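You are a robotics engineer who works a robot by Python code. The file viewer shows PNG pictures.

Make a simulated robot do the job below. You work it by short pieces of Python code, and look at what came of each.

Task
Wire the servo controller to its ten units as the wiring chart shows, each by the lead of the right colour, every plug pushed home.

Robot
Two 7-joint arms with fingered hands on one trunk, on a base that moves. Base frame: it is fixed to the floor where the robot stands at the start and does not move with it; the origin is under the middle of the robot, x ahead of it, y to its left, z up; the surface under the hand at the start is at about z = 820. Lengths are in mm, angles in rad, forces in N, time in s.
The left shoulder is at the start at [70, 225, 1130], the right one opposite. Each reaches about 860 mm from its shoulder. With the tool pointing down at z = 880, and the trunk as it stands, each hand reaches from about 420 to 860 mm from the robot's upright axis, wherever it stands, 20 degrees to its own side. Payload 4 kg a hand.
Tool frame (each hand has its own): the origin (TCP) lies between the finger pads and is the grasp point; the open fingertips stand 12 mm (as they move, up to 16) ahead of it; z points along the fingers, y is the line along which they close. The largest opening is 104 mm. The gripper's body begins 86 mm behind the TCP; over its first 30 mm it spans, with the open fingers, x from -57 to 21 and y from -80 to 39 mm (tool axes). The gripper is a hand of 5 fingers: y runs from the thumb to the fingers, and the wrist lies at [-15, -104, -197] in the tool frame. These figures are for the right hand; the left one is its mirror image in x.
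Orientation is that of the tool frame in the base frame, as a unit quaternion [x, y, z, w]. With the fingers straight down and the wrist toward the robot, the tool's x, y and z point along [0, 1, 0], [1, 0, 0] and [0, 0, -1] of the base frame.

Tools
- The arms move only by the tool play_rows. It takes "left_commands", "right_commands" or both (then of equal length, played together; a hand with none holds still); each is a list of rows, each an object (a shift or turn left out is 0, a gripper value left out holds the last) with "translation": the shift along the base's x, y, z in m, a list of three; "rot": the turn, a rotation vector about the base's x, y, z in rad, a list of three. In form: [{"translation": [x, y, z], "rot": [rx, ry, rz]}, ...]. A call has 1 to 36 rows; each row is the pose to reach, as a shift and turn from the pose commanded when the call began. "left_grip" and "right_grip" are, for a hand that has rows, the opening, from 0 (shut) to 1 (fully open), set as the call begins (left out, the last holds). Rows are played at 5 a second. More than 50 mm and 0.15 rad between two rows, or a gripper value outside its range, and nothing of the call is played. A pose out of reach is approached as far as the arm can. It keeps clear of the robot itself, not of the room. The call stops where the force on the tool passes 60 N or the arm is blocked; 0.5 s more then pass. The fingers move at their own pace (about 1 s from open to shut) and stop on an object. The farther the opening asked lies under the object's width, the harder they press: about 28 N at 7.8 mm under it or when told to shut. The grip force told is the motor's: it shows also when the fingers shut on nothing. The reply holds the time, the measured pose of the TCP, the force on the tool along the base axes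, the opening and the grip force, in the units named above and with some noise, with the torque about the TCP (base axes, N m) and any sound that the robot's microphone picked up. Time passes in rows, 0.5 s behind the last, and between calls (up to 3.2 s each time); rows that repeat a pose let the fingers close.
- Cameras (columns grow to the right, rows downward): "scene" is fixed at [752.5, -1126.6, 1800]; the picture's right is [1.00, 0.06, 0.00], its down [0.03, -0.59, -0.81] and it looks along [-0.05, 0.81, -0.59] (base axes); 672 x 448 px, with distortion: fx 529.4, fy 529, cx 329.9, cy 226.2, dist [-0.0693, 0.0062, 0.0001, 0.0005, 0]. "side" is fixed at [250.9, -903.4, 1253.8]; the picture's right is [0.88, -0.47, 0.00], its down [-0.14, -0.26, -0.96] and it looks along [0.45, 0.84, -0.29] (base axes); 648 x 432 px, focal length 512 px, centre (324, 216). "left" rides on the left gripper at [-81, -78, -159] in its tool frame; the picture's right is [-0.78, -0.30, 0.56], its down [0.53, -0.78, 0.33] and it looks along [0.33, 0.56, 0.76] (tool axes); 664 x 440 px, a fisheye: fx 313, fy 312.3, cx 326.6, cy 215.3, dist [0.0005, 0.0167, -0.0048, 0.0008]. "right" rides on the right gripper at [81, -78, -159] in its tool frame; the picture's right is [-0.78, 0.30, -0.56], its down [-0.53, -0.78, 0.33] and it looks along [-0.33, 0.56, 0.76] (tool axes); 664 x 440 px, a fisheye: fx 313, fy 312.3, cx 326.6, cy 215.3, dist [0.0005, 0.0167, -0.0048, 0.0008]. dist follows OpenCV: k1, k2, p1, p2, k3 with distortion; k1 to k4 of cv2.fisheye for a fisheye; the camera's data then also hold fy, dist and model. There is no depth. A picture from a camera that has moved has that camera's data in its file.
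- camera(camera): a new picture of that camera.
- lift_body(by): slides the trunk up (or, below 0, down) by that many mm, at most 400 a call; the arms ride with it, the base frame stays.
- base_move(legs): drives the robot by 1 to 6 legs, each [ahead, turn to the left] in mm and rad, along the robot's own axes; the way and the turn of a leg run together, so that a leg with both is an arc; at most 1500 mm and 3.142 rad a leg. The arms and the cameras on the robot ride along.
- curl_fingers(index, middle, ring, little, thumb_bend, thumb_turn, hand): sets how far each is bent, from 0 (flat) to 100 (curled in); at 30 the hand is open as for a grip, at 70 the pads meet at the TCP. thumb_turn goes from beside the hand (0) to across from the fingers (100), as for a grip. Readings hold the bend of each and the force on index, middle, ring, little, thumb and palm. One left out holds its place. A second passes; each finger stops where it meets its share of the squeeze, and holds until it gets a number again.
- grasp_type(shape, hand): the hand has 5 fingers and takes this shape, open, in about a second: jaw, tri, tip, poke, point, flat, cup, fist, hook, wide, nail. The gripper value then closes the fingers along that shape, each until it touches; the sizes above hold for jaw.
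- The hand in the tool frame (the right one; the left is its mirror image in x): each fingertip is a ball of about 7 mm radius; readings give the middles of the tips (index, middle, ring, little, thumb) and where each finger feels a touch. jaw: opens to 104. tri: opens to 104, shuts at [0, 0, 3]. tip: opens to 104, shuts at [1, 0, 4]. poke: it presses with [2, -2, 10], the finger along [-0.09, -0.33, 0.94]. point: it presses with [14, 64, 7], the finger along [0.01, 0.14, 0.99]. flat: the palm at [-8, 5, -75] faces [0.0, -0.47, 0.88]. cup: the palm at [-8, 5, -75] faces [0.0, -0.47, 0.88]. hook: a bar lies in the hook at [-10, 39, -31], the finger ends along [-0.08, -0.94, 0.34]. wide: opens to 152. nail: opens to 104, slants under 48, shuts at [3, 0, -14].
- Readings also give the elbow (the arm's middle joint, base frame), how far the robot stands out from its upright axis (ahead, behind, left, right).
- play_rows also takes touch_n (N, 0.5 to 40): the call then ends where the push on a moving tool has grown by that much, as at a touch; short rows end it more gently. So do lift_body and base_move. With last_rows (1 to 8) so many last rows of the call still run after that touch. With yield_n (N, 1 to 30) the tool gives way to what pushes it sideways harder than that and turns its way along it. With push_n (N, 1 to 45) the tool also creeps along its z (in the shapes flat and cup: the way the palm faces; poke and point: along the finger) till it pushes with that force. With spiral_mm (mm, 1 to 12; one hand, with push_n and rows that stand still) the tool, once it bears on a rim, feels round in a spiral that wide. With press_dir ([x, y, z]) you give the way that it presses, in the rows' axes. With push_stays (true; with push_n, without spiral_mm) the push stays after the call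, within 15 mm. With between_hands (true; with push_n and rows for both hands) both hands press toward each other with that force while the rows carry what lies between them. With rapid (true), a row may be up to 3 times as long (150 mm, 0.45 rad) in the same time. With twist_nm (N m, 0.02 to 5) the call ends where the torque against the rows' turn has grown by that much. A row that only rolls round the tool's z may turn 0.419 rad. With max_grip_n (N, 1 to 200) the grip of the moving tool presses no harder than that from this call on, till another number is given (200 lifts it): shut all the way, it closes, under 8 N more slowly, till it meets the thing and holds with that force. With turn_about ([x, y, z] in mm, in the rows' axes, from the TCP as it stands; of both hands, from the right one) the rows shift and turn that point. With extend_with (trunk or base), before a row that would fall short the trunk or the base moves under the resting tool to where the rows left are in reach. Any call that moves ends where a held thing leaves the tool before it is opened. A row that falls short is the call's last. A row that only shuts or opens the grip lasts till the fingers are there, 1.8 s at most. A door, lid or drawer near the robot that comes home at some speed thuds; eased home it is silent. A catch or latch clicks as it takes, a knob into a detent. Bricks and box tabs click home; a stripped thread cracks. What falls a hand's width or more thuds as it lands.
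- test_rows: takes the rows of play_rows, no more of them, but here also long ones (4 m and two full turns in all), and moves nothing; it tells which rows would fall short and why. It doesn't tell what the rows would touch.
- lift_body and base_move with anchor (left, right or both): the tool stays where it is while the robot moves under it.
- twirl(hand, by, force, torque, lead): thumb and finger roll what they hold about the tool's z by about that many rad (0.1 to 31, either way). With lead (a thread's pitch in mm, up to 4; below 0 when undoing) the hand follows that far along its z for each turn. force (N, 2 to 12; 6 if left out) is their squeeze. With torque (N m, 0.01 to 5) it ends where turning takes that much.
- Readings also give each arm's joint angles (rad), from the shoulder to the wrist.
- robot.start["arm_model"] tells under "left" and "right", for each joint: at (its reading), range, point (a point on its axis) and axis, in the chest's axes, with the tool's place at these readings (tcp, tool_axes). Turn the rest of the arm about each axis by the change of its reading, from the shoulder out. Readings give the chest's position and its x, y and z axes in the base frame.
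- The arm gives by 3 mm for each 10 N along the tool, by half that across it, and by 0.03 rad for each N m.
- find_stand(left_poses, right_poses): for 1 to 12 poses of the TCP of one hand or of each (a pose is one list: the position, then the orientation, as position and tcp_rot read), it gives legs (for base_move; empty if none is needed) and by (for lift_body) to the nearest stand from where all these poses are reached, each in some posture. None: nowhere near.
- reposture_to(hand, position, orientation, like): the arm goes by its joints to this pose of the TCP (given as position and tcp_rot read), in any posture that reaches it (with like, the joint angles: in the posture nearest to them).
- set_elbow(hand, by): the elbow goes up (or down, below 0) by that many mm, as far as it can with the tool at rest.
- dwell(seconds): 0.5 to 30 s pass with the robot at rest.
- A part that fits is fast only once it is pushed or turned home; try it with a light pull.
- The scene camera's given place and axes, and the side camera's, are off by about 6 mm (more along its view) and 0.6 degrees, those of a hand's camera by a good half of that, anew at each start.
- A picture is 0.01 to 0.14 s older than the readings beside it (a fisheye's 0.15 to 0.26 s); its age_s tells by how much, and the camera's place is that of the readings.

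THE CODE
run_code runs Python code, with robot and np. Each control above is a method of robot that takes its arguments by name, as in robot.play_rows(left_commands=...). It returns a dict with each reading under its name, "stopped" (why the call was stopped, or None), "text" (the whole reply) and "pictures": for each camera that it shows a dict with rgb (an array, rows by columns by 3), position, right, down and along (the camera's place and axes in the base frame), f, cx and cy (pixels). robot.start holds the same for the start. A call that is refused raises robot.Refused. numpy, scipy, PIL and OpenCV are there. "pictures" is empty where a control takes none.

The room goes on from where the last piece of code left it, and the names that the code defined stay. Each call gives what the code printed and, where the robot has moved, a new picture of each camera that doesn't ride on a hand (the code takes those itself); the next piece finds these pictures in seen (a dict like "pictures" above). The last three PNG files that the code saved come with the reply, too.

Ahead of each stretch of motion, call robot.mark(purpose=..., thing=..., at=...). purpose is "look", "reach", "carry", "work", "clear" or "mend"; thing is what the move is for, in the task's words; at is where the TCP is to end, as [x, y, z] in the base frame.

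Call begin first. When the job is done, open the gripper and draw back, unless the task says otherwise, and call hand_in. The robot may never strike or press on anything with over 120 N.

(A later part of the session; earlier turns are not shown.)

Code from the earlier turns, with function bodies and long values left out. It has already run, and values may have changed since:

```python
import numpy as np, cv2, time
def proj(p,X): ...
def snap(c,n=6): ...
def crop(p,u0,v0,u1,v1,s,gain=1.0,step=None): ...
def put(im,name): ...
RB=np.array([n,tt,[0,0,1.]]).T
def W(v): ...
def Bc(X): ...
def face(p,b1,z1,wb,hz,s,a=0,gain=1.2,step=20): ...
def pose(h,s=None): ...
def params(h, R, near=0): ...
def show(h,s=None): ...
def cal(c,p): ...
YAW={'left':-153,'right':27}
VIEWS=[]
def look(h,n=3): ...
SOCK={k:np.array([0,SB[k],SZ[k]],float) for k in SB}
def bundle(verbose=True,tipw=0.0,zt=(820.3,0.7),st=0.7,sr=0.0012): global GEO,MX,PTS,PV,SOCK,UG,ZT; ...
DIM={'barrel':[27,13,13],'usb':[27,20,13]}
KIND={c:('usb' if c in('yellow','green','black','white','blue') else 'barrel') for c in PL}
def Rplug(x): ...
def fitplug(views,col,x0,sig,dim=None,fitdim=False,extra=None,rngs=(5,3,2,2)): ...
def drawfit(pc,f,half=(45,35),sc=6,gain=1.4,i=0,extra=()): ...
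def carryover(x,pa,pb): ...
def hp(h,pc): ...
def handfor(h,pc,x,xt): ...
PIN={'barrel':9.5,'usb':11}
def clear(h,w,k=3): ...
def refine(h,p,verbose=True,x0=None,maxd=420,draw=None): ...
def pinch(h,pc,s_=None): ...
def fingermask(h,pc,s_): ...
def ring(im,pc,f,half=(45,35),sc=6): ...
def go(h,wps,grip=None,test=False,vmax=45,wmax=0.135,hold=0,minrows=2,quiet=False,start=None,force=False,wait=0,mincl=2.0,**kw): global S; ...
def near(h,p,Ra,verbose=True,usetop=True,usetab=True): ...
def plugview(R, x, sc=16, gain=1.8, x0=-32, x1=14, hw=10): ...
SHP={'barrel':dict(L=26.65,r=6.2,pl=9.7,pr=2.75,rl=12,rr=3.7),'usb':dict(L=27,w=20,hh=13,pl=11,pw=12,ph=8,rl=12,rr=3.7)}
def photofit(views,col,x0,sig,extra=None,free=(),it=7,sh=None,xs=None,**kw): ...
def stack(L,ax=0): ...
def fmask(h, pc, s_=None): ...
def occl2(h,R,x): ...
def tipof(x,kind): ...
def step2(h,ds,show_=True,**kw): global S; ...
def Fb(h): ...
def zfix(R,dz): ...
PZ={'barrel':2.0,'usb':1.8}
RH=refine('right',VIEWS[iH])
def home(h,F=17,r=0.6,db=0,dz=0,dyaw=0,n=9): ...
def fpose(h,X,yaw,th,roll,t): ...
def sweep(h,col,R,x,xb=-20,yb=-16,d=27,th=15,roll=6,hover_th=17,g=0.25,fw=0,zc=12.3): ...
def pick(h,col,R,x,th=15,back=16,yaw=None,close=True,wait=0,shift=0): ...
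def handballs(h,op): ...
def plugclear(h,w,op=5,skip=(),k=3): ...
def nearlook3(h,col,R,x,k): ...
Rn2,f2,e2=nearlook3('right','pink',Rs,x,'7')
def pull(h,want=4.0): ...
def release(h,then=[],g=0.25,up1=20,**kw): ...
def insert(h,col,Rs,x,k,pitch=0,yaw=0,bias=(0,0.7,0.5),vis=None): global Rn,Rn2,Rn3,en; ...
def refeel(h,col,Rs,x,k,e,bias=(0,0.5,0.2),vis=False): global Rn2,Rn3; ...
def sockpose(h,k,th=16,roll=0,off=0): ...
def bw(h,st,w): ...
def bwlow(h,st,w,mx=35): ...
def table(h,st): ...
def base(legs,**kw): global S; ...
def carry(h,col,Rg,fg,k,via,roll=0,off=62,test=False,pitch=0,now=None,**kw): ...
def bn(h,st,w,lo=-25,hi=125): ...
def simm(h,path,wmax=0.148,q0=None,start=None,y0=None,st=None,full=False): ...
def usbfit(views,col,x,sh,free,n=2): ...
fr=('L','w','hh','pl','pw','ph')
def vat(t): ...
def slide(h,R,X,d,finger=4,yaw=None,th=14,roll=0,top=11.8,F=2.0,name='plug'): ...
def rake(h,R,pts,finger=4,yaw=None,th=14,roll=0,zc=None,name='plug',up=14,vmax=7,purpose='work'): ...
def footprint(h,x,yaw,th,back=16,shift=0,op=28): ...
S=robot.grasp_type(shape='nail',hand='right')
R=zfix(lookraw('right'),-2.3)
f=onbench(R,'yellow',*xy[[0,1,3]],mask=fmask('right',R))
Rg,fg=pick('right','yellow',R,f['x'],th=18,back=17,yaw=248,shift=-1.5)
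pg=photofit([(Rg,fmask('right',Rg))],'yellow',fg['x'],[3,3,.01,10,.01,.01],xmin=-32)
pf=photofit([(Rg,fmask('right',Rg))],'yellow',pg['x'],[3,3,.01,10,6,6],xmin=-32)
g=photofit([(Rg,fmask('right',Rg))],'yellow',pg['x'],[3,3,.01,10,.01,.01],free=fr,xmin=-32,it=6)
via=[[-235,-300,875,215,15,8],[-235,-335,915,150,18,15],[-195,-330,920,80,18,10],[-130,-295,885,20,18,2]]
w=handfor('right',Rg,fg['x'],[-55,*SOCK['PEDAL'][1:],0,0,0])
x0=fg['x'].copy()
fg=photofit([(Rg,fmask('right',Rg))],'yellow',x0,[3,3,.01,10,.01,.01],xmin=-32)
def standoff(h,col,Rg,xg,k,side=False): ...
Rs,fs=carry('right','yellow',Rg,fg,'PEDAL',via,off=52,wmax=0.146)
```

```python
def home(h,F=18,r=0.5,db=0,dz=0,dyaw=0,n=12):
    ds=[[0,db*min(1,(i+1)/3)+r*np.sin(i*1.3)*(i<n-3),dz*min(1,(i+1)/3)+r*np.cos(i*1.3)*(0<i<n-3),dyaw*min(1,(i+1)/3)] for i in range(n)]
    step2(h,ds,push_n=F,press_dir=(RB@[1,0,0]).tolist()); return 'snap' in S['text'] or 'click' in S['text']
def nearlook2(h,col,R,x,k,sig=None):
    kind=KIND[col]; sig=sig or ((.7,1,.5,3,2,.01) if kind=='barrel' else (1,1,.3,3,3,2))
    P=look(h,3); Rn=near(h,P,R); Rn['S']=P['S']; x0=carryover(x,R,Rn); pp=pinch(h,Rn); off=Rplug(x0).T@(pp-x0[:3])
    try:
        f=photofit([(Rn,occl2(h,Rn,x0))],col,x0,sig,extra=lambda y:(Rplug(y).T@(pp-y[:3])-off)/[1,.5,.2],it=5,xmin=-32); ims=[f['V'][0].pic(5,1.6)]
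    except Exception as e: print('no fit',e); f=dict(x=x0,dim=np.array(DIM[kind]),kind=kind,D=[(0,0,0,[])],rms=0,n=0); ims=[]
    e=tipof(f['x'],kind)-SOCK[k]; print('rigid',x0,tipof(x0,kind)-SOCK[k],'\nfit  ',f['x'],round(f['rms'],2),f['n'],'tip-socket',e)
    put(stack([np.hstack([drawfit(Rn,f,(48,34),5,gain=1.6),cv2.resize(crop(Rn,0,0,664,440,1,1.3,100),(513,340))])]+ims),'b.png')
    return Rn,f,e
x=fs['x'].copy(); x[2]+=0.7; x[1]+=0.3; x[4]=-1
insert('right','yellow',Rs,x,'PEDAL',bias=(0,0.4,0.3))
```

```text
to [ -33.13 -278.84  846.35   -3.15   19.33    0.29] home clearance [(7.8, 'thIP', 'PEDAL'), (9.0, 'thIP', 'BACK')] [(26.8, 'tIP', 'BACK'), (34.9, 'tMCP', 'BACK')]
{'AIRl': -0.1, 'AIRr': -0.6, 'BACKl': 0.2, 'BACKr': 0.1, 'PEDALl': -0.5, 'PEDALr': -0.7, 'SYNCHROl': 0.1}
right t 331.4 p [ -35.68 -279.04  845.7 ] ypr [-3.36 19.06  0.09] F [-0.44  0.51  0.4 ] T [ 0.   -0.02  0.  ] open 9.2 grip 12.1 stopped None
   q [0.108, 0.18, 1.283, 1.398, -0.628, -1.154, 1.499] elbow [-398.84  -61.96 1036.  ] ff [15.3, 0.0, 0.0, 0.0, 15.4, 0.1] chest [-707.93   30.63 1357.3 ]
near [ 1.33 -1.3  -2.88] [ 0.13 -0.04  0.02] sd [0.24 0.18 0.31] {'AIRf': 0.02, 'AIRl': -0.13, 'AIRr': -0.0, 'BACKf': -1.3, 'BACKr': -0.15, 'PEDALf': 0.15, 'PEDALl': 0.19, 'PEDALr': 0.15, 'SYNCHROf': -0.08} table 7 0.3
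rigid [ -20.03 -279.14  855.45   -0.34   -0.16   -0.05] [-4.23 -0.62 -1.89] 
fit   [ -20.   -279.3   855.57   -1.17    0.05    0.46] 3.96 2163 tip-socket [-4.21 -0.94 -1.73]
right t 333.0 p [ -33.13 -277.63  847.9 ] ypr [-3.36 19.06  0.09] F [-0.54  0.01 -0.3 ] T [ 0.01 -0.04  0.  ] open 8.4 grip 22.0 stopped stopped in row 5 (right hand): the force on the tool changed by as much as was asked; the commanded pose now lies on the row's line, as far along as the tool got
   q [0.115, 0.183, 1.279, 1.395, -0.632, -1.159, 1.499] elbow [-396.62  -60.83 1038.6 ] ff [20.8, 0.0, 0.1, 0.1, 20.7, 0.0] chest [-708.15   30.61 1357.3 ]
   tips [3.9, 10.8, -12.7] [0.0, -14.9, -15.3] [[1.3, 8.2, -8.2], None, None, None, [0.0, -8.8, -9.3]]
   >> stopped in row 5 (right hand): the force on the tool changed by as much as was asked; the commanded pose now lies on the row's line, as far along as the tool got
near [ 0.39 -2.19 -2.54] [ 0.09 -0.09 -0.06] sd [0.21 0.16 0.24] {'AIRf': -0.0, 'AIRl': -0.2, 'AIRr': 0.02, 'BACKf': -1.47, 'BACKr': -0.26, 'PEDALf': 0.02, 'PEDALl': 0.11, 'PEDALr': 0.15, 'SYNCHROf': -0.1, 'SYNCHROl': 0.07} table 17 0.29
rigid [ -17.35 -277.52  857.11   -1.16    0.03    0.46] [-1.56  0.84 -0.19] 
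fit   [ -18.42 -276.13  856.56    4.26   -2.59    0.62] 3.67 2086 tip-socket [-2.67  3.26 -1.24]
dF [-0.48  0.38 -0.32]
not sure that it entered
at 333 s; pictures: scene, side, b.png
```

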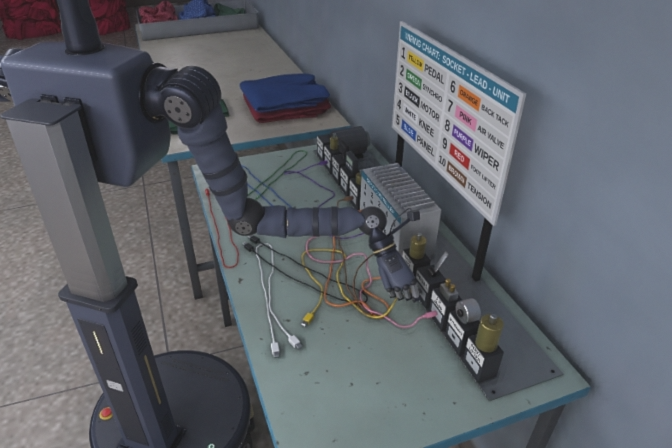

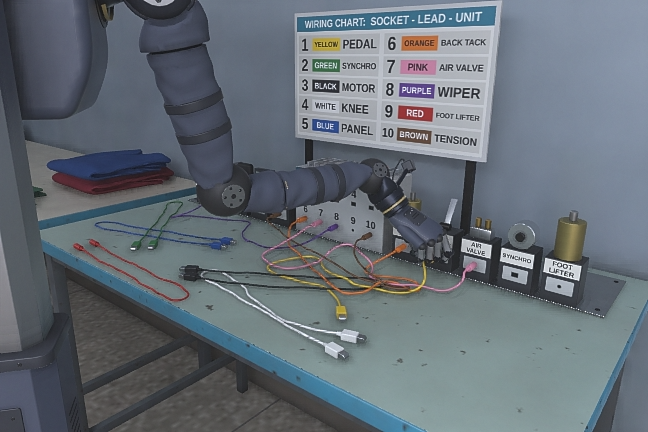

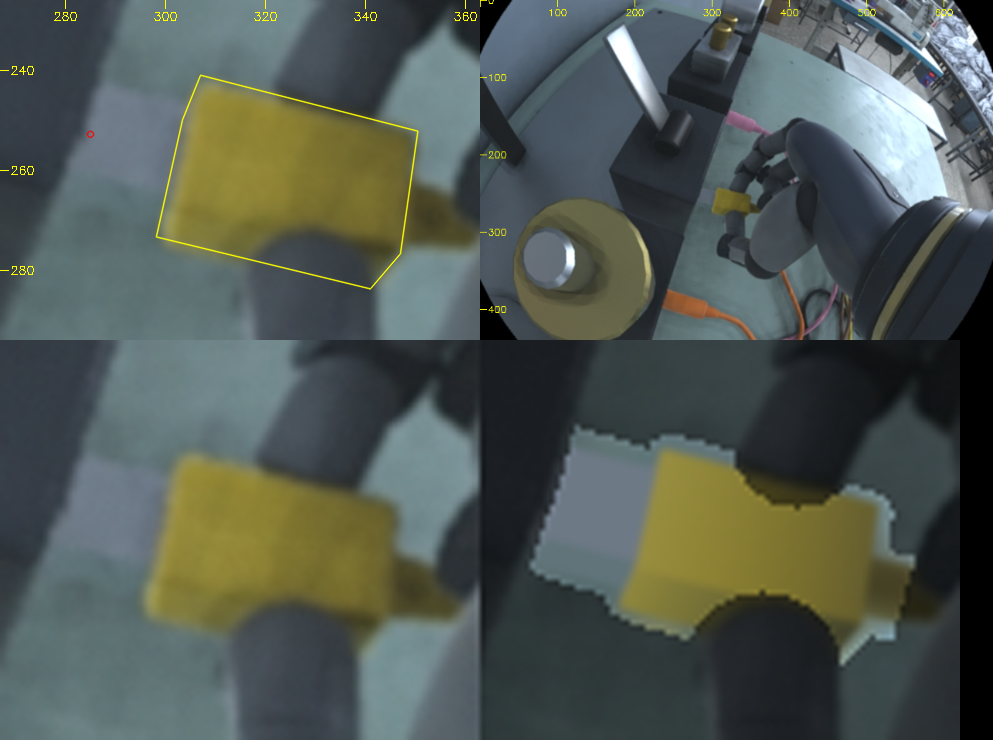

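```python
sc_=cal('scene',snap('scene',12)); sd_=cal('side',snap('side',12))
Rn2,f2,e2=nearlook2('right','yellow',Rn2,carryover(x,Rs,Rn2),'PEDAL',sig=(2,2,.3,8,4,3))
def wire(v,x,k,half=14,sc=18,gain=1.5):
    uv=proj(v,W(x[:3])); u0,v0=int(uv[0])-half,int(uv[1])-half; im=np.ascontiguousarray(crop(v,u0,v0,u0+2*half,v0+2*half,sc,gain,100)); s=SHP['usb']
    def box(lo,hi,c,xx):
        C=np.array([[a,b,z] for a in(lo[0],hi[0]) for b in(lo[1],hi[1]) for z in(lo[2],hi[2])]); q=(proj(v,W(xx[:3]+C@Rplug(xx).T))-[u0,v0]+.5)*sc
        for i in range(8):
            for j in range(i):
                if bin(i^j).count('1')==1: cv2.line(im,tuple(q[i].astype(int)),tuple(q[j].astype(int)),c,1)
    box([-s['L'],-s['w']/2,-s['hh']/2],[0,s['w']/2,s['hh']/2],(255,0,0),x); box([0,-s['pw']/2,-s['ph']/2],[s['pl'],s['pw']/2,s['ph']/2],(0,255,255),x)
    box([0,-6.65,-4.75],[0,6.65,4.75],(0,255,0),np.r_[SOCK[k],0,0,0]); return im
put(np.hstack([wire(v,f2['x'],'PEDAL') for v in (sc_,sd_)]),'a.png')
```

```text
near [ 0.83 -2.06 -2.37] [ 0.08 -0.08 -0.08] sd [0.31 0.15 0.22] {'AIRf': 0.17, 'AIRl': -0.06, 'AIRr': -0.04, 'BACKf': -1.05, 'BACKr': -0.26, 'PEDALf': -0.98, 'PEDALl': 0.11, 'PEDALr': 0.11, 'SYNCHROf': 0.01, 'SYNCHROl': 0.08} table 22 0.17
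rigid [ -16.99 -277.26  857.12   -0.35   -0.19   -0.06] [-1.19  1.26 -0.22] 
fit   [ -18.15 -275.86  856.48    5.1    -3.09    0.14] 3.6 2060 tip-socket [-2.42  3.68 -1.41]
at 333 s; pictures: b.png, a.png
```

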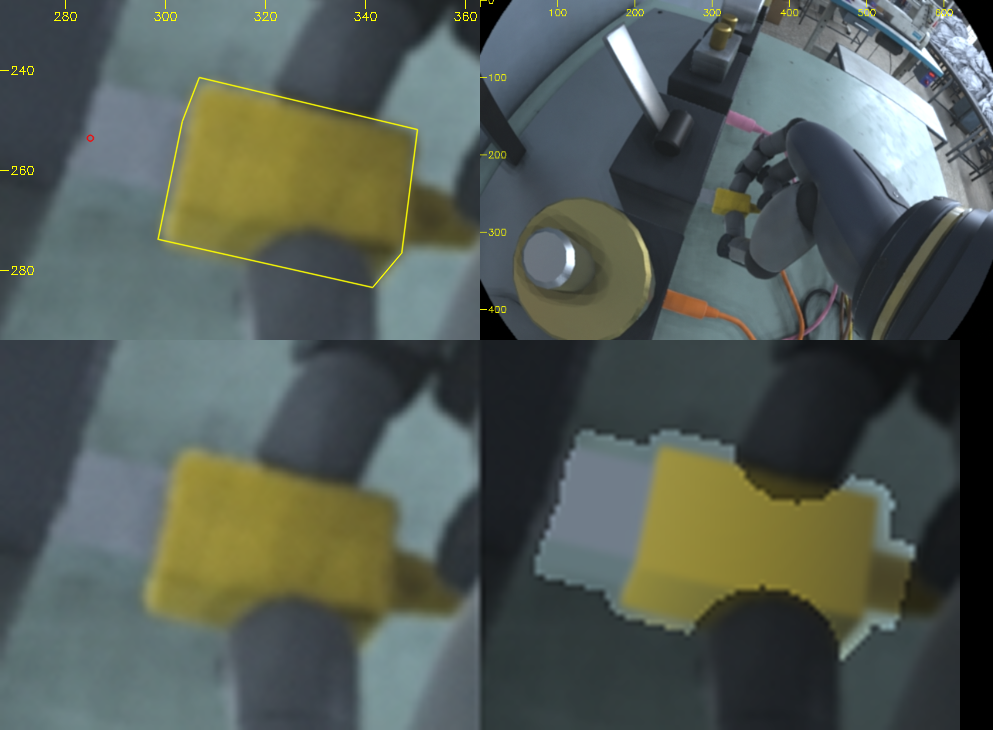

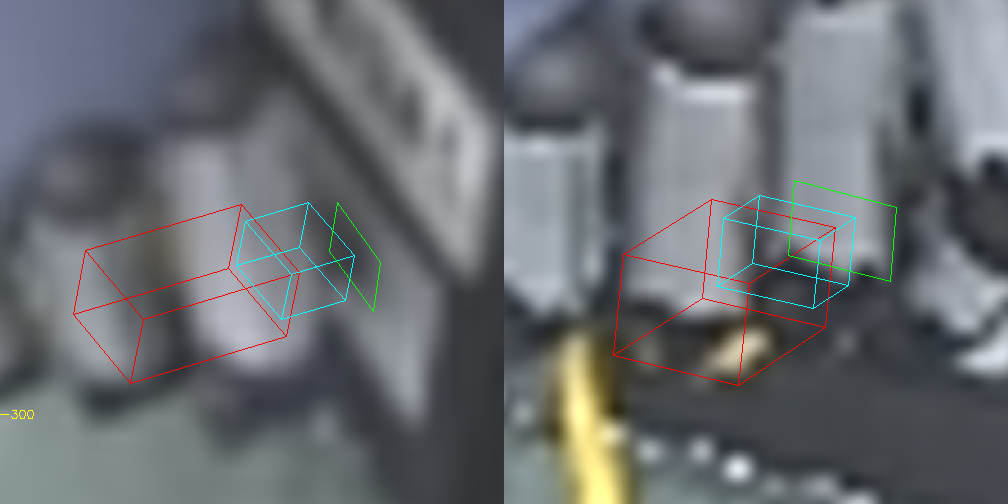

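```python
def square(h,col,R,x,k,gap=1.6,bias=(0,0,0),vis=True,Rref=None):
    kind=KIND[col]; xt=np.zeros(6); xt[:3]=SOCK[k]+np.array(bias)-[gap+PIN[kind],0,0]
    w=handfor(h,R,x,xt); print('to',w); go(h,[w],start=hp(h,R),vmax=4,wmax=0.04,hold=3,quiet=True); show(h)
    return nearlook2(h,col,R,x,k,sig=(1,1,.3,3,3,2)) if vis else nearlook3(h,col,R,x,k)
robot.mark(purpose='work',thing='yellow plug into PEDAL',at=W([-22,-279,846]).tolist())
xx=f2['x'].copy(); xx[4]=-2
Rn3,f3,e3=square('right','yellow',Rn2,xx,'PEDAL',bias=(0,0,-0.2))
```

```text
to [ -30.37 -279.39  846.05   -8.59   21.15    0.37]
right t 334.4 p [ -31.71 -276.6   848.4 ] ypr [-8.35 21.28  0.17] F [-0.69 -1.12  0.  ] T [-0.04  0.02 -0.01] open 8.4 grip 12.6 stopped None
   q [0.147, 0.178, 1.29, 1.381, -0.695, -1.161, 1.6] elbow [-393.47  -50.33 1038.2 ] ff [14.7, 0.0, 0.0, 0.0, 14.7, 0.0] chest [-707.9    30.94 1357.3 ]
near [ 0.8  -1.29 -2.05] [ 0.09 -0.09 -0.08] sd [0.23 0.15 0.28] {'AIRf': 0.02, 'AIRl': 0.05, 'AIRr': -0.01, 'BACKf': -1.33, 'BACKr': -0.06, 'PEDALf': 0.1, 'PEDALl': 0.03, 'PEDALr': 0.09, 'SYNCHROf': -0.1, 'SYNCHROl': -0.17} table 13 0.47
rigid [ -18.36 -277.35  857.54    0.08    0.32   -0.04] [-2.57  1.26  0.29] 
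fit   [ -18.03 -277.7   857.34   -1.85   -0.29    5.17] 3.94 2113 tip-socket [-2.24  0.54 -0.02]
at 334 s; pictures: scene, side, b.png
```

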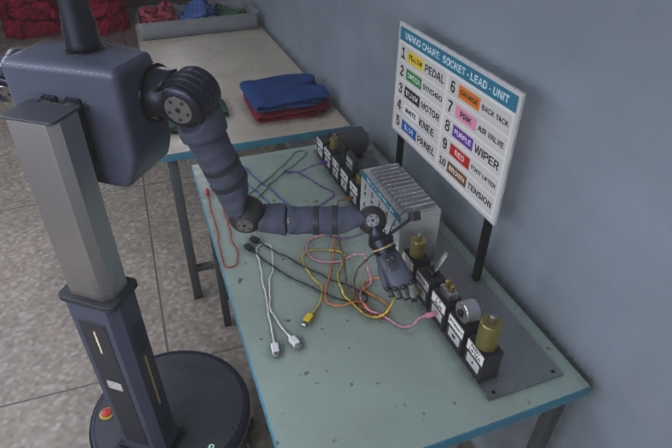

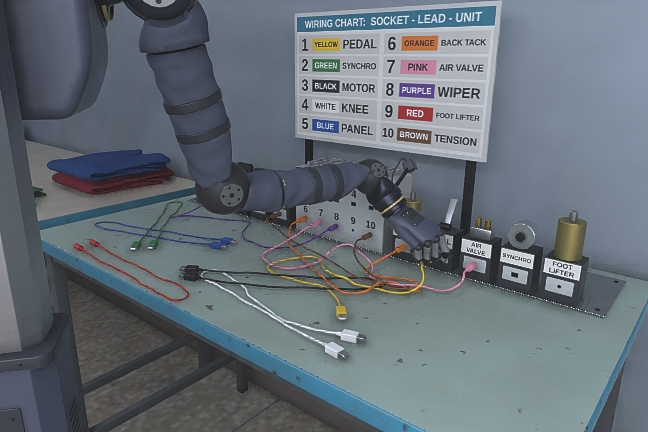

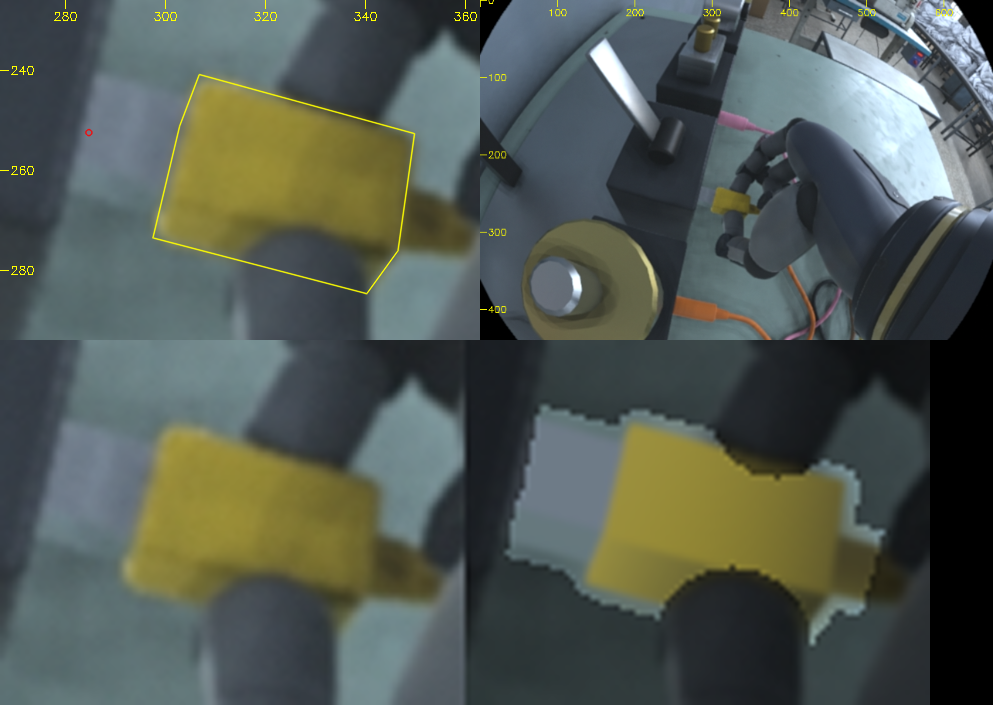

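```python
def spiral(h,F=3.5,r=2.5):
    global S
    S=robot.play_rows(**{h+'_commands':[dict(translation=[0,0,0])]*3},push_n=F,spiral_mm=r,press_dir=(RB@[1,0,0]).tolist()); show(h); print('   tips',S[h+'_fingertips'][0],S[h+'_fingertips'][4],S.get(h+'_touch'))
    for l in S['text'].split('\n'):
        if not l.startswith(('left_','right_','clock','trunk travel','robot x','stands out','chest ')) and 'joints allow' not in l: print('   >>',l)
spiral('right')
Rn4,f4,e4=nearlook2('right','yellow',Rn3,np.r_[f3['x'][:5],1],'PEDAL',sig=(2,2,.3,6,5,2))
```

```text
right t 351.5 p [ -28.55 -279.14  851.1 ] ypr [-8.   21.99  0.02] F [-2.16  2.33  2.4 ] T [ 0.01 -0.07  0.02] open 7.4 grip 27.6 stopped None
   q [0.152, 0.182, 1.297, 1.379, -0.7, -1.145, 1.592] elbow [-391.91  -52.29 1041.5 ] ff [27.9, 0.0, 0.1, 0.0, 30.2, 0.0] chest [-709.1    32.21 1356.8 ]
   tips [2.9, 11.0, -11.5] [0.4, -13.6, -15.2] [[2.5, 6.9, -10.7], None, None, None, [1.8, -9.2, -11.4]]
   >> the right tool went since the first touch: [2.3, -0.2, 2.6]
near [ 2.2  -1.33 -2.85] [ 0.14 -0.12 -0.08] sd [0.22 0.18 0.25] {'AIRf': -0.03, 'AIRl': -0.0, 'AIRr': -0.05, 'BACKf': -1.39, 'BACKr': -0.1, 'PEDALf': 0.02, 'PEDALl': 1.36, 'PEDALr': 0.14, 'SYNCHROf': -0.12, 'SYNCHROl': 0.4} table 24 0.32
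rigid [ -13.88 -278.91  861.61   -1.47    0.31    0.61] [ 1.91 -0.6   4.36] 
fit   [ -15.15 -278.1   860.73    1.23   -3.91    2.18] 3.53 1765 tip-socket [0.61 0.72 2.69]
at 352 s; pictures: scene, side, b.png
```

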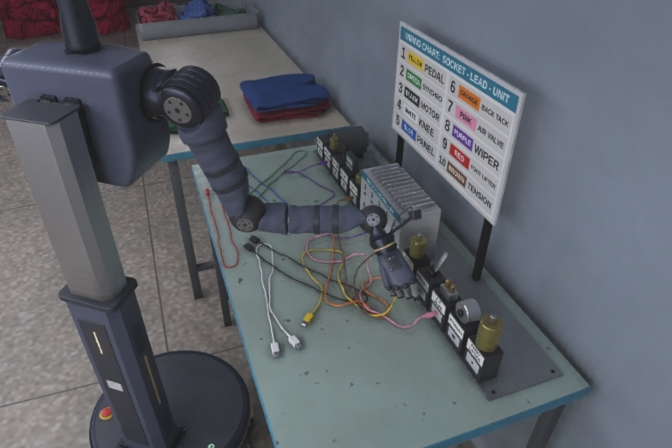

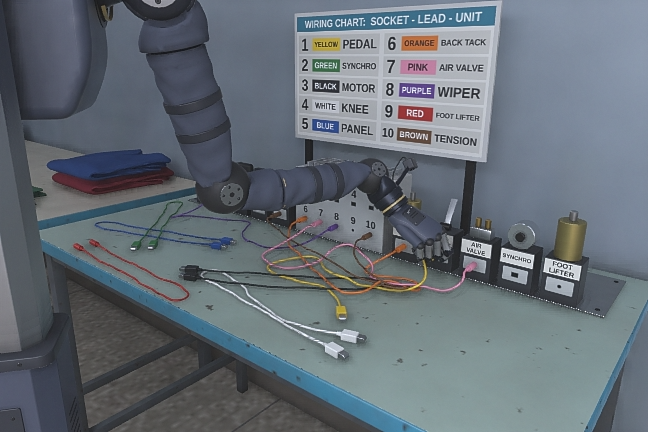

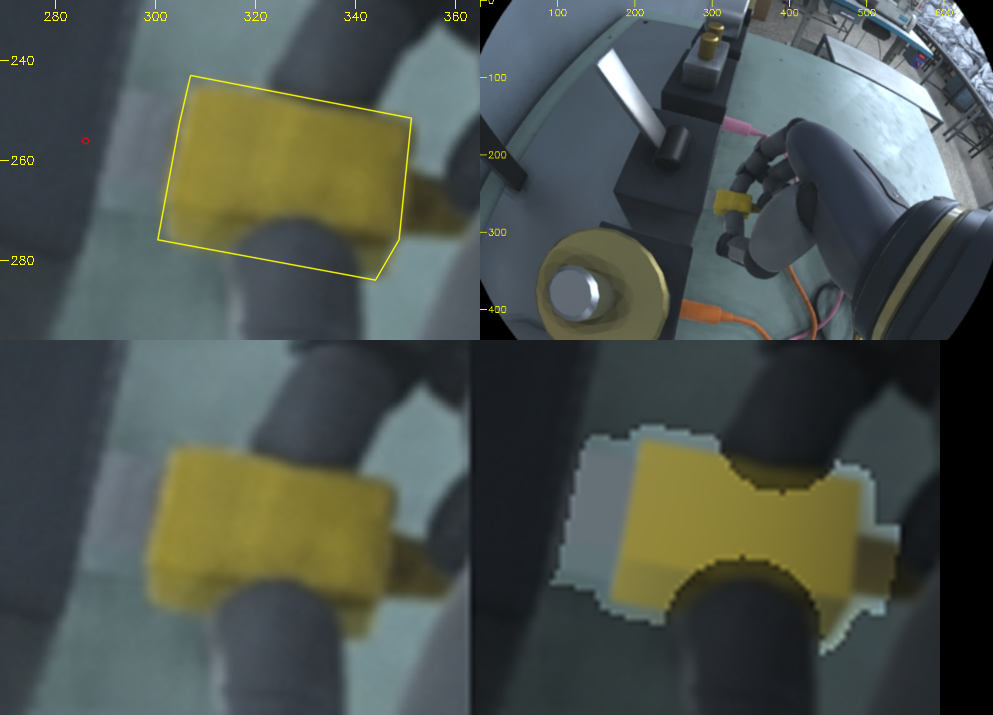

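```python
RH2=refine('right',[v for v in VIEWS if abs(v['S']['clock']-134.3)<0.25][-1],verbose=False)
ims=[face(v,SOCK['PEDAL'][1]+15,SOCK['PEDAL'][2]+11,30,22,16,a=SOCK['PEDAL'][0],gain=2.0,step=5) for v in (RH,RH2)]+[face(RH2,SOCK['BACK'][1]+15,SOCK['BACK'][2]+11,30,22,16,a=SOCK['BACK'][0],gain=2.0,step=5)]
P=look('right',16); Rq=dict(Rn4,rgb=P['rgb'])
put(stack([np.hstack(ims),stack([crop(Rq,275,225,365,300,8,1.8,10),crop(Rn3,275,225,365,300,8,1.8,10)],1)]),'a.png')
print(Fb('right'),np.array(S['right_ft_torque'])@RB)
```

```text
[-2.    0.34 -0.01] [ 0.01 -0.07  0.02]
at 352 s; pictures: a.png
```

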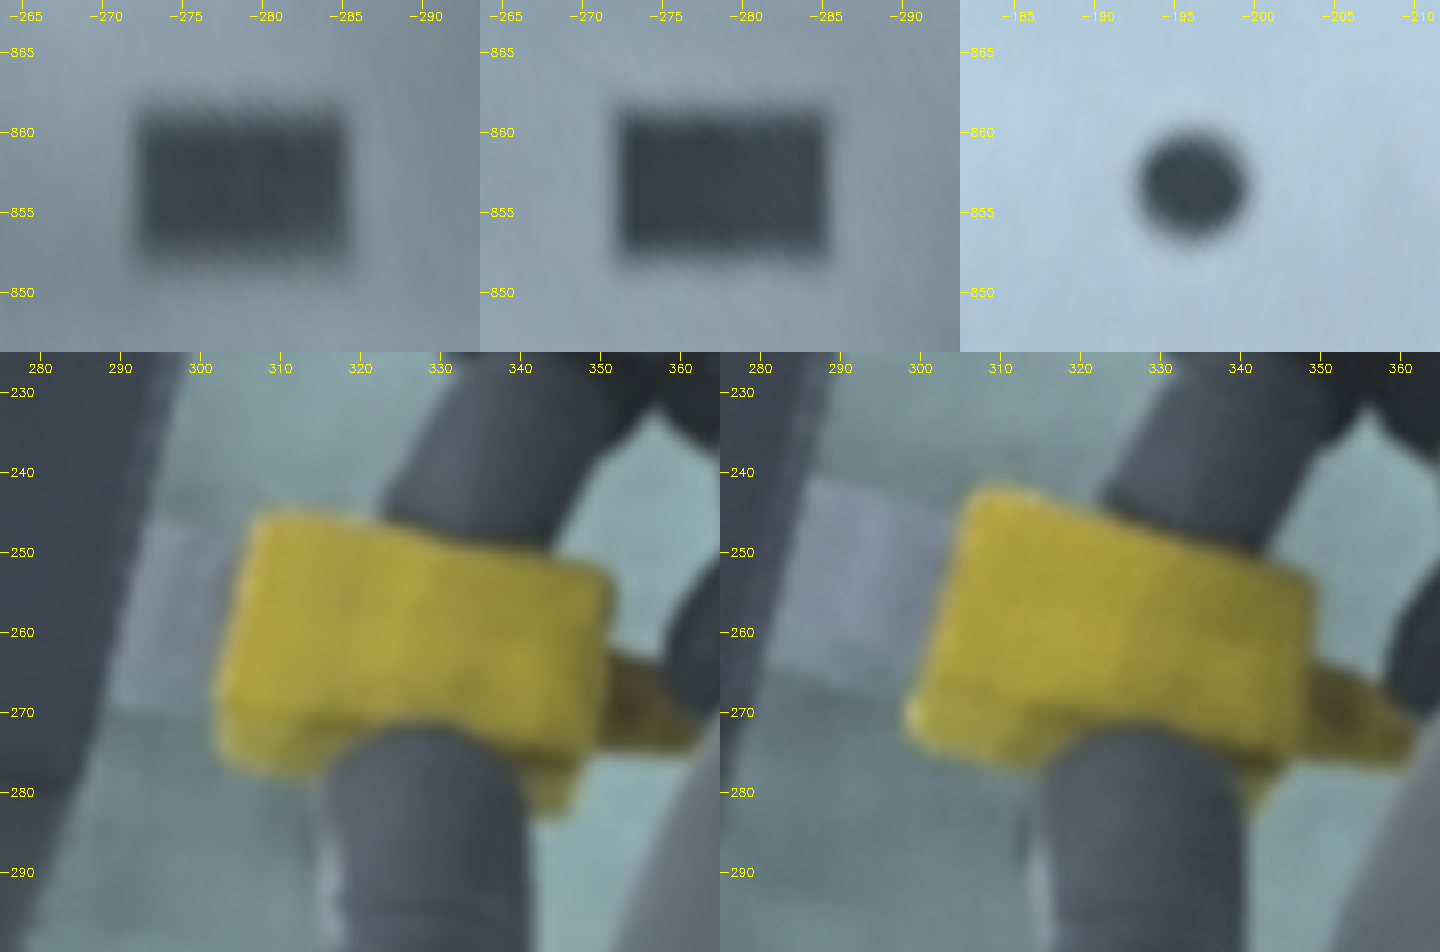

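```python
L_=[(Rg,fg['x']),(Rs,fs['x']),(Rn3,f3['x']),(Rq,f4['x'])]; ims=[]
for R_,x_ in L_:
    xr=carryover(fg['x'],Rg,R_); pp=xr[:3]+Rplug(xr)@[-16.6,0,0]; xv=np.r_[0,0,0,x_[3],0,0]; xv[:3]=pp+Rplug(xv)@[16.6,0,0]
    im,a=plugview(R_,xv,sc=13,gain=1.6,hw=13)
    for y in range(-12,13,2): cv2.line(im,(300,int((13-y)*13)),(306+8*(y==0),int((13-y)*13)),(255,0,0),1)
    ims.append(im); print(round(a,1),R_['S']['right_fingertips'][0],R_['S']['right_fingertips'][4],R_['S']['right_opening'],R_['S']['right_bend'])
put(np.vstack([np.hstack(ims[:2]),np.hstack(ims[2:])]),'a.png')
```

```text
3.2 [2.6, 12.2, -13.1] [2.7, -15.4, -15.3] 10.2 [74.0, 100.0, 100.0, 100.0, 50.0, 100.0]
4.7 [2.5, 12.0, -12.0] [1.9, -14.0, -13.7] 9.2 [73.0, 100.0, 100.0, 100.0, 50.0, 100.0]
3.4 [3.1, 12.1, -12.6] [0.0, -15.1, -15.3] 8.4 [73.0, 100.0, 100.0, 100.0, 50.0, 100.0]
4.0 [2.9, 11.0, -11.5] [0.4, -13.6, -15.2] 7.4 [74.0, 100.0, 100.0, 100.0, 50.0, 100.0]
at 352 s; pictures: a.png
```

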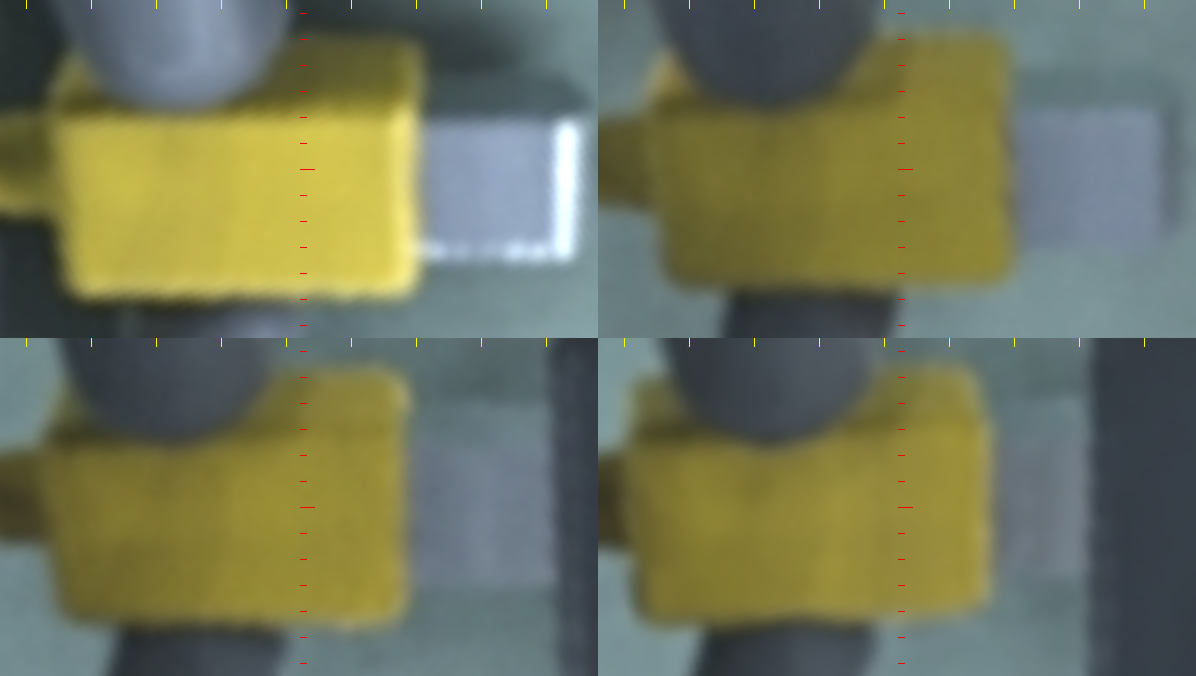

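```python
step2('right',[[0,0.4*k,-2.6*k] for k in (.25,.5,.75,1,1,1,1,1)],push_n=6,press_dir=(RB@[1,0,0]).tolist()); print('mean',Fb('right'))
Rn5,f5,e5=nearlook2('right','yellow',Rn4,np.r_[f4['x'][:5],1],'PEDAL',sig=(2,2,.3,6,5,2))
```

```text
right t 353.5 p [ -27.02 -277.83  849.2 ] ypr [-8.13 21.98 -0.07] F [-6.18  1.32  3.7 ] T [-0.02 -0.1   0.04] open 7.5 grip 28.4 stopped None
   q [0.157, 0.188, 1.297, 1.36, -0.709, -1.138, 1.604] elbow [-386.62  -51.6  1041.6 ] ff [28.1, 0.0, 0.0, 0.0, 29.3, 0.1] chest [-709.57   31.11 1356.9 ]
   tips [3.5, 10.3, -12.6] [0.4, -13.6, -15.2] [[2.3, 8.0, -11.2], None, None, None, [1.2, -9.5, -11.8]]
mean [-5.18  1.51  3.52]
near [ 1.3  -1.65 -1.91] [ 0.12 -0.15 -0.11] sd [0.22 0.14 0.23] {'AIRf': -0.01, 'AIRl': 0.06, 'AIRr': 0.02, 'BACKf': -1.29, 'BACKr': -0.08, 'PEDALf': 0.1, 'PEDALl': 0.05, 'PEDALr': 0.08, 'SYNCHROf': -0.09, 'SYNCHROl': -0.08} table 21 0.15
rigid [ -14.12 -277.86  858.05    1.14   -3.87    1.02] [1.65 0.94 0.01] 
fit   [ -14.74 -278.59  858.03   -1.1    -3.62    2.18] 3.52 1710 tip-socket [ 1.03 -0.21  0.04]
at 353 s; pictures: scene, side, b.png
```

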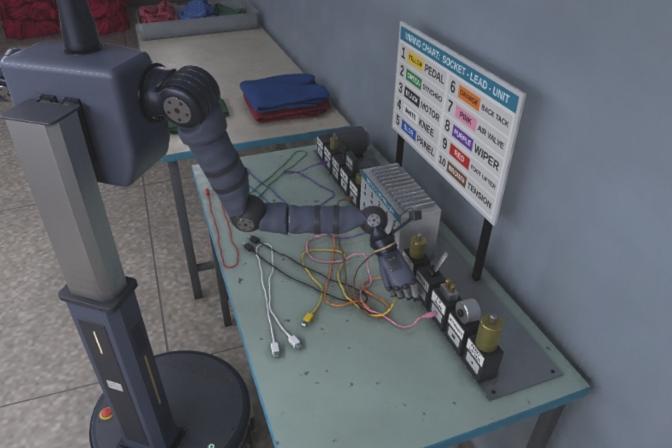

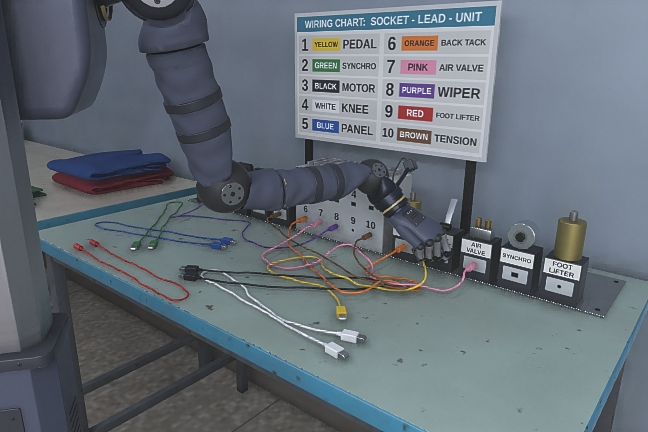

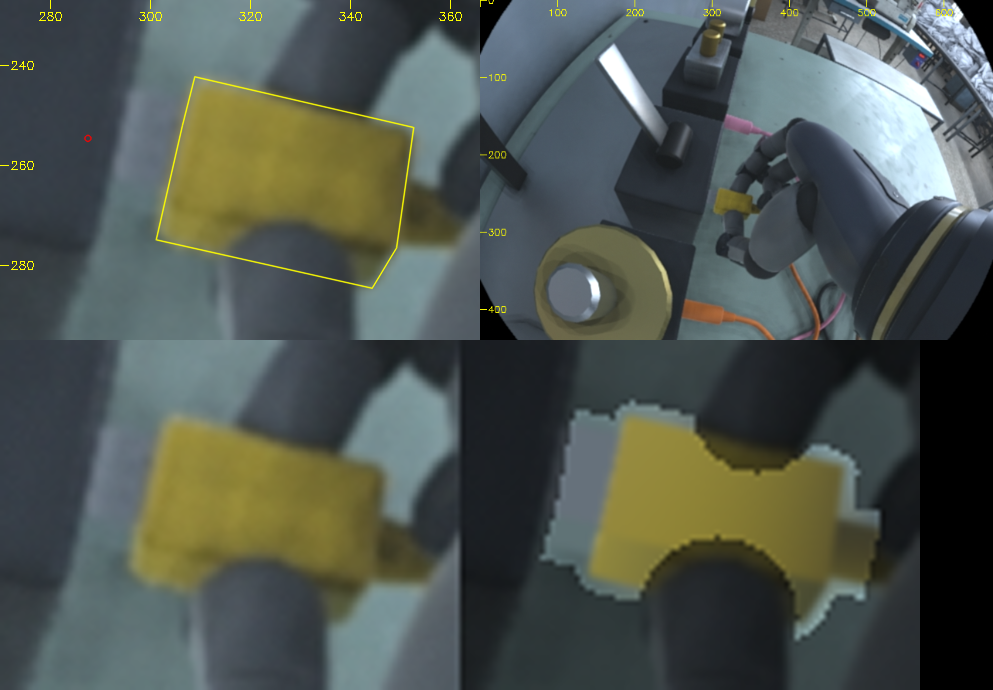

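```python
def tiltto(h,col,R,x,k,yaw=7,pitch=-9,ob=2.2,oz=2.0,gap=1.2,back=0,roll=0,vis=True,bias=(0,0.3,0)):
    s=SHP['usb']; lead=s['pw']/2*abs(np.sin(np.radians(yaw)))+s['ph']/2*abs(np.sin(np.radians(pitch)))
    xt=np.array([0,0,0,yaw,pitch,roll],float); xt[:3]=SOCK[k]+np.array(bias)+[-gap-lead,ob*np.sign(yaw),oz*np.sign(pitch)]-Rplug(xt)@[PIN['usb'],0,0]
    w=handfor(h,R,x,xt); st=hp(h,R); print('to',w,clear(h,w+[6,0,0,0,0,0],2),plugclear(h,w+[6,0,0,0,0,0],9,k=2))
    pre=[np.r_[st[0]+[-back,0,0],params(h,st[1],YAW[h])]] if back else []
    go(h,pre+[w],start=st,vmax=12,wmax=0.06,hold=3,quiet=True); show(h)
    return nearlook2(h,col,R,x,k,sig=(1.5,1.5,.3,4,4,2)) if vis else nearlook3(h,col,R,x,k)
robot.mark(purpose='mend',thing='yellow plug into PEDAL, corner first',at=W([-22,-279,846]).tolist())
xx=f5['x'].copy(); xx[4]=-4.3; xx[5]=0.5
Rn6,f6,e6=tiltto('right','yellow',Rn5,xx,'PEDAL',back=5.5,gap=1.8)
```

```text
to [ -30.56 -279.82  847.85   -0.03   17.54   -0.98] [(13.2, 'thIP', 'PEDAL'), (14.0, 'tipT', 'PEDAL')] [(31.6, 'tIP', 'BACK'), (36.9, 'tMCP', 'BACK')]
right t 355.1 p [ -30.65 -279.98  848.5 ] ypr [ 0.17 17.26 -1.2 ] F [-1.39 -1.48  2.9 ] T [ 0.06 -0.06 -0.07] open 7.9 grip 27.7 stopped None
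   q [0.11, 0.197, 1.274, 1.381, -0.627, -1.145, 1.433] elbow [-392.26  -64.64 1040.1 ] ff [30.7, 0.0, 0.0, 0.0, 28.8, 0.0] chest [-708.19   31.28 1357.9 ]
near [ 2.15 -1.09 -1.64] [ 0.08 -0.04 -0.06] sd [0.17 0.17 0.28] {'AIRf': 0.6, 'AIRl': -0.06, 'AIRr': -0.04, 'BACKf': -0.02, 'BACKr': -0.02, 'PEDALf': -0.2, 'PEDALl': 0.15, 'PEDALr': -0.03, 'SYNCHROf': 0.31} table 7 0.65
rigid [ -15.87 -278.46  856.64    7.05   -9.28   -0.08] [-0.3   1.44 -2.41] 
fit   [ -15.22 -279.6   857.11    3.12   -6.13   -1.09] 3.44 1685 tip-socket [ 0.5  -0.43 -1.36]
at 355 s; pictures: scene, side, b.png
```

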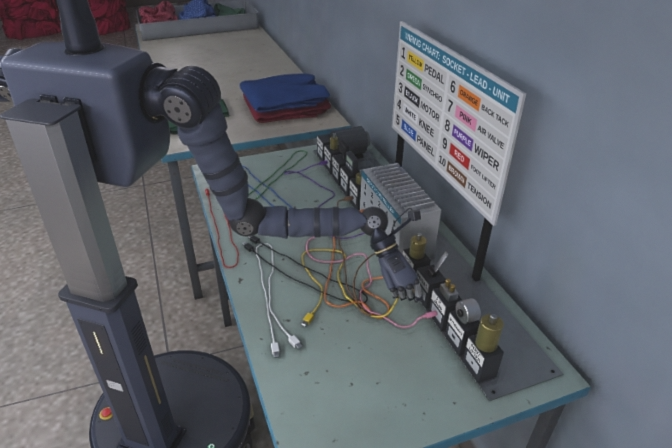

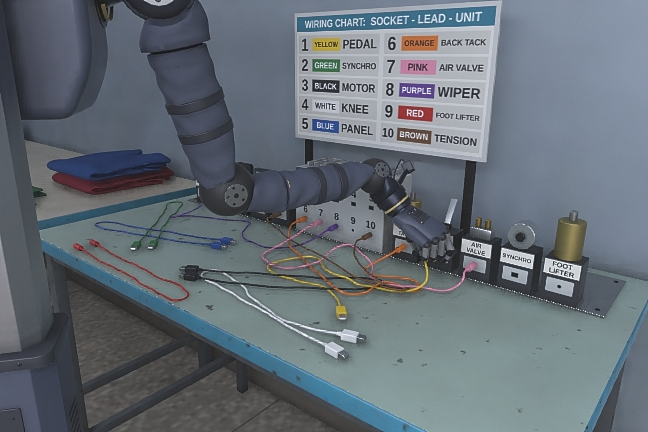

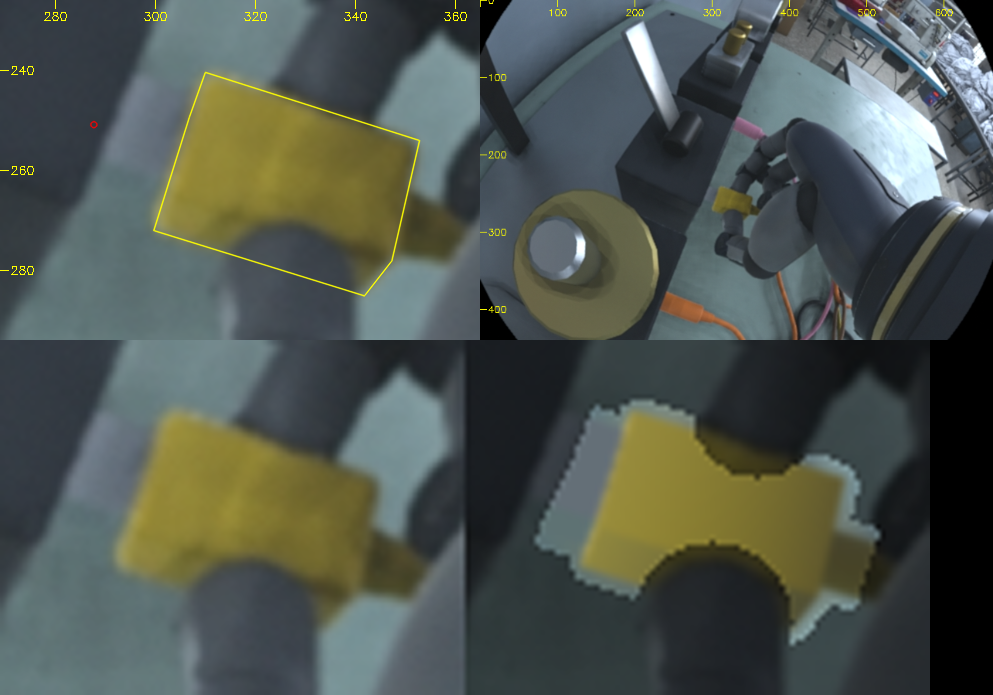

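```python
P=look('right',12); Rq6=dict(Rn6,rgb=P['rgb']); ims=[]
for R_,x_ in [(Rn3,f3['x']),(Rq,f4['x']),(Rn5,f5['x']),(Rq6,f6['x'])]:
    xv=np.r_[x_[0],SOCK['PEDAL'][1:],0,0,0]
    im,a=plugview(R_,xv,sc=14,gain=1.7,hw=14)
    for y in range(-12,13,2): cv2.line(im,(560,int((14-y)*14)),(566+8*(y==0),int((14-y)*14)),(255,0,0),1)
    ims.append(im); print(round(a,1),Bc(R_['position']),pinch('right',R_,R_['S']))
put(np.vstack([np.hstack(ims[:2]),np.hstack(ims[2:])]),'a.png')
```

```text
4.4 [  -4.   -202.18 1023.09] [ -34.69 -276.21  860.03]
4.0 [  -2.05 -202.14 1026.96] [ -30.27 -277.77  863.59]
4.3 [  -1.   -201.98 1024.31] [ -29.12 -277.16  861.54]
5.0 [   0.83 -197.25 1020.45] [ -29.6  -279.06  861.02]
at 355 s; pictures: a.png
```

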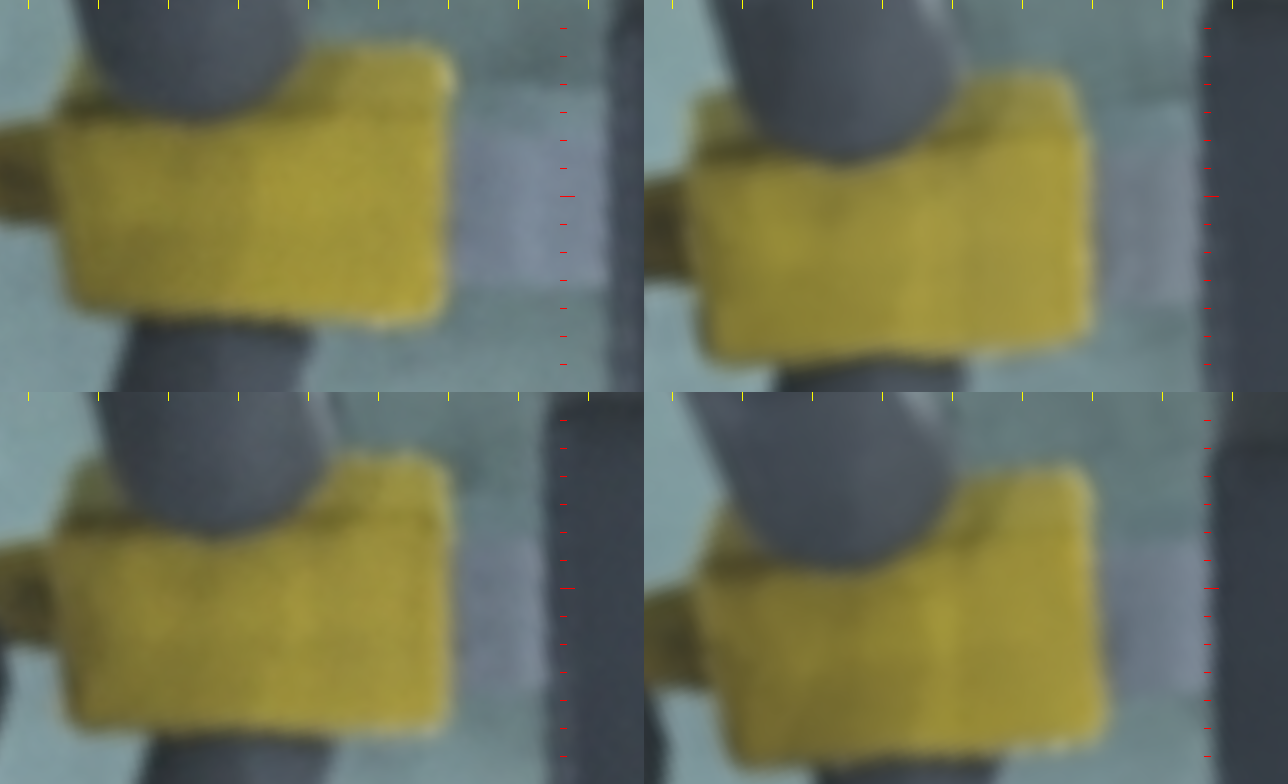

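```python
print(Fb('right'))
robot.mark(purpose='work',thing='yellow plug into PEDAL',at=W([-20,-279,848]).tolist())
ds=[[0,1.6*k,0.6*k,-4*k,0,r] for k,r in ((.33,0),(.66,0),(1,1),(1,2.5),(1,3),(1,1),(1,-1),(1,-1.5),(1,0),(1,1),(1,1),(1,1))]
step2('right',ds,push_n=10,press_dir=(RB@[1,0,0]).tolist()); print('mean',Fb('right'))
Rn7,f7,e7=nearlook2('right','yellow',Rn6,np.r_[f6['x'][:2],f6['x'][2]+1,f6['x'][3],0,0],'PEDAL',sig=(2,2,.3,6,5,2))
```

```text
[-1.85 -1.63  2.43]
right t 357.7 p [ -25.53 -279.44  848.1 ] ypr [-4.04 17.45 -0.23] F [-9.84 -1.69  1.2 ] T [ 0.03 -0.2  -0.05] open 7.5 grip 28.2 stopped None
   q [0.154, 0.223, 1.285, 1.333, -0.674, -1.173, 1.497] elbow [-379.94  -59.65 1046.1 ] ff [31.0, 0.1, 0.1, 0.0, 29.1, 0.0] chest [-709.43   30.94 1357.5 ]
   tips [3.5, 10.3, -12.6] [-0.9, -14.2, -15.3] [[2.4, 8.8, -11.4], None, None, None, [-0.9, -8.7, -13.0]]
mean [-9.55 -2.47  1.21]
near [ 2.87 -0.74 -1.46] [ 0.06 -0.02 -0.14] sd [0.19 0.19 0.32] {'AIRf': 0.63, 'AIRl': -0.11, 'AIRr': 0.13, 'BACKf': -0.17, 'BACKr': 0.01, 'PEDALf': -0.02, 'PEDALr': 0.38, 'SYNCHROf': 0.3, 'SYNCHROl': -0.24} table 4 0.43
rigid [ -10.07 -280.01  857.08   -1.23    0.32    0.8 ] [ 5.72 -1.65 -0.17] 
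fit   [ -11.4  -279.31  856.95    3.91   -0.36    1.61] 4.4 1195 tip-socket [ 4.37  0.01 -0.43]
at 358 s; pictures: scene, side, b.png
```

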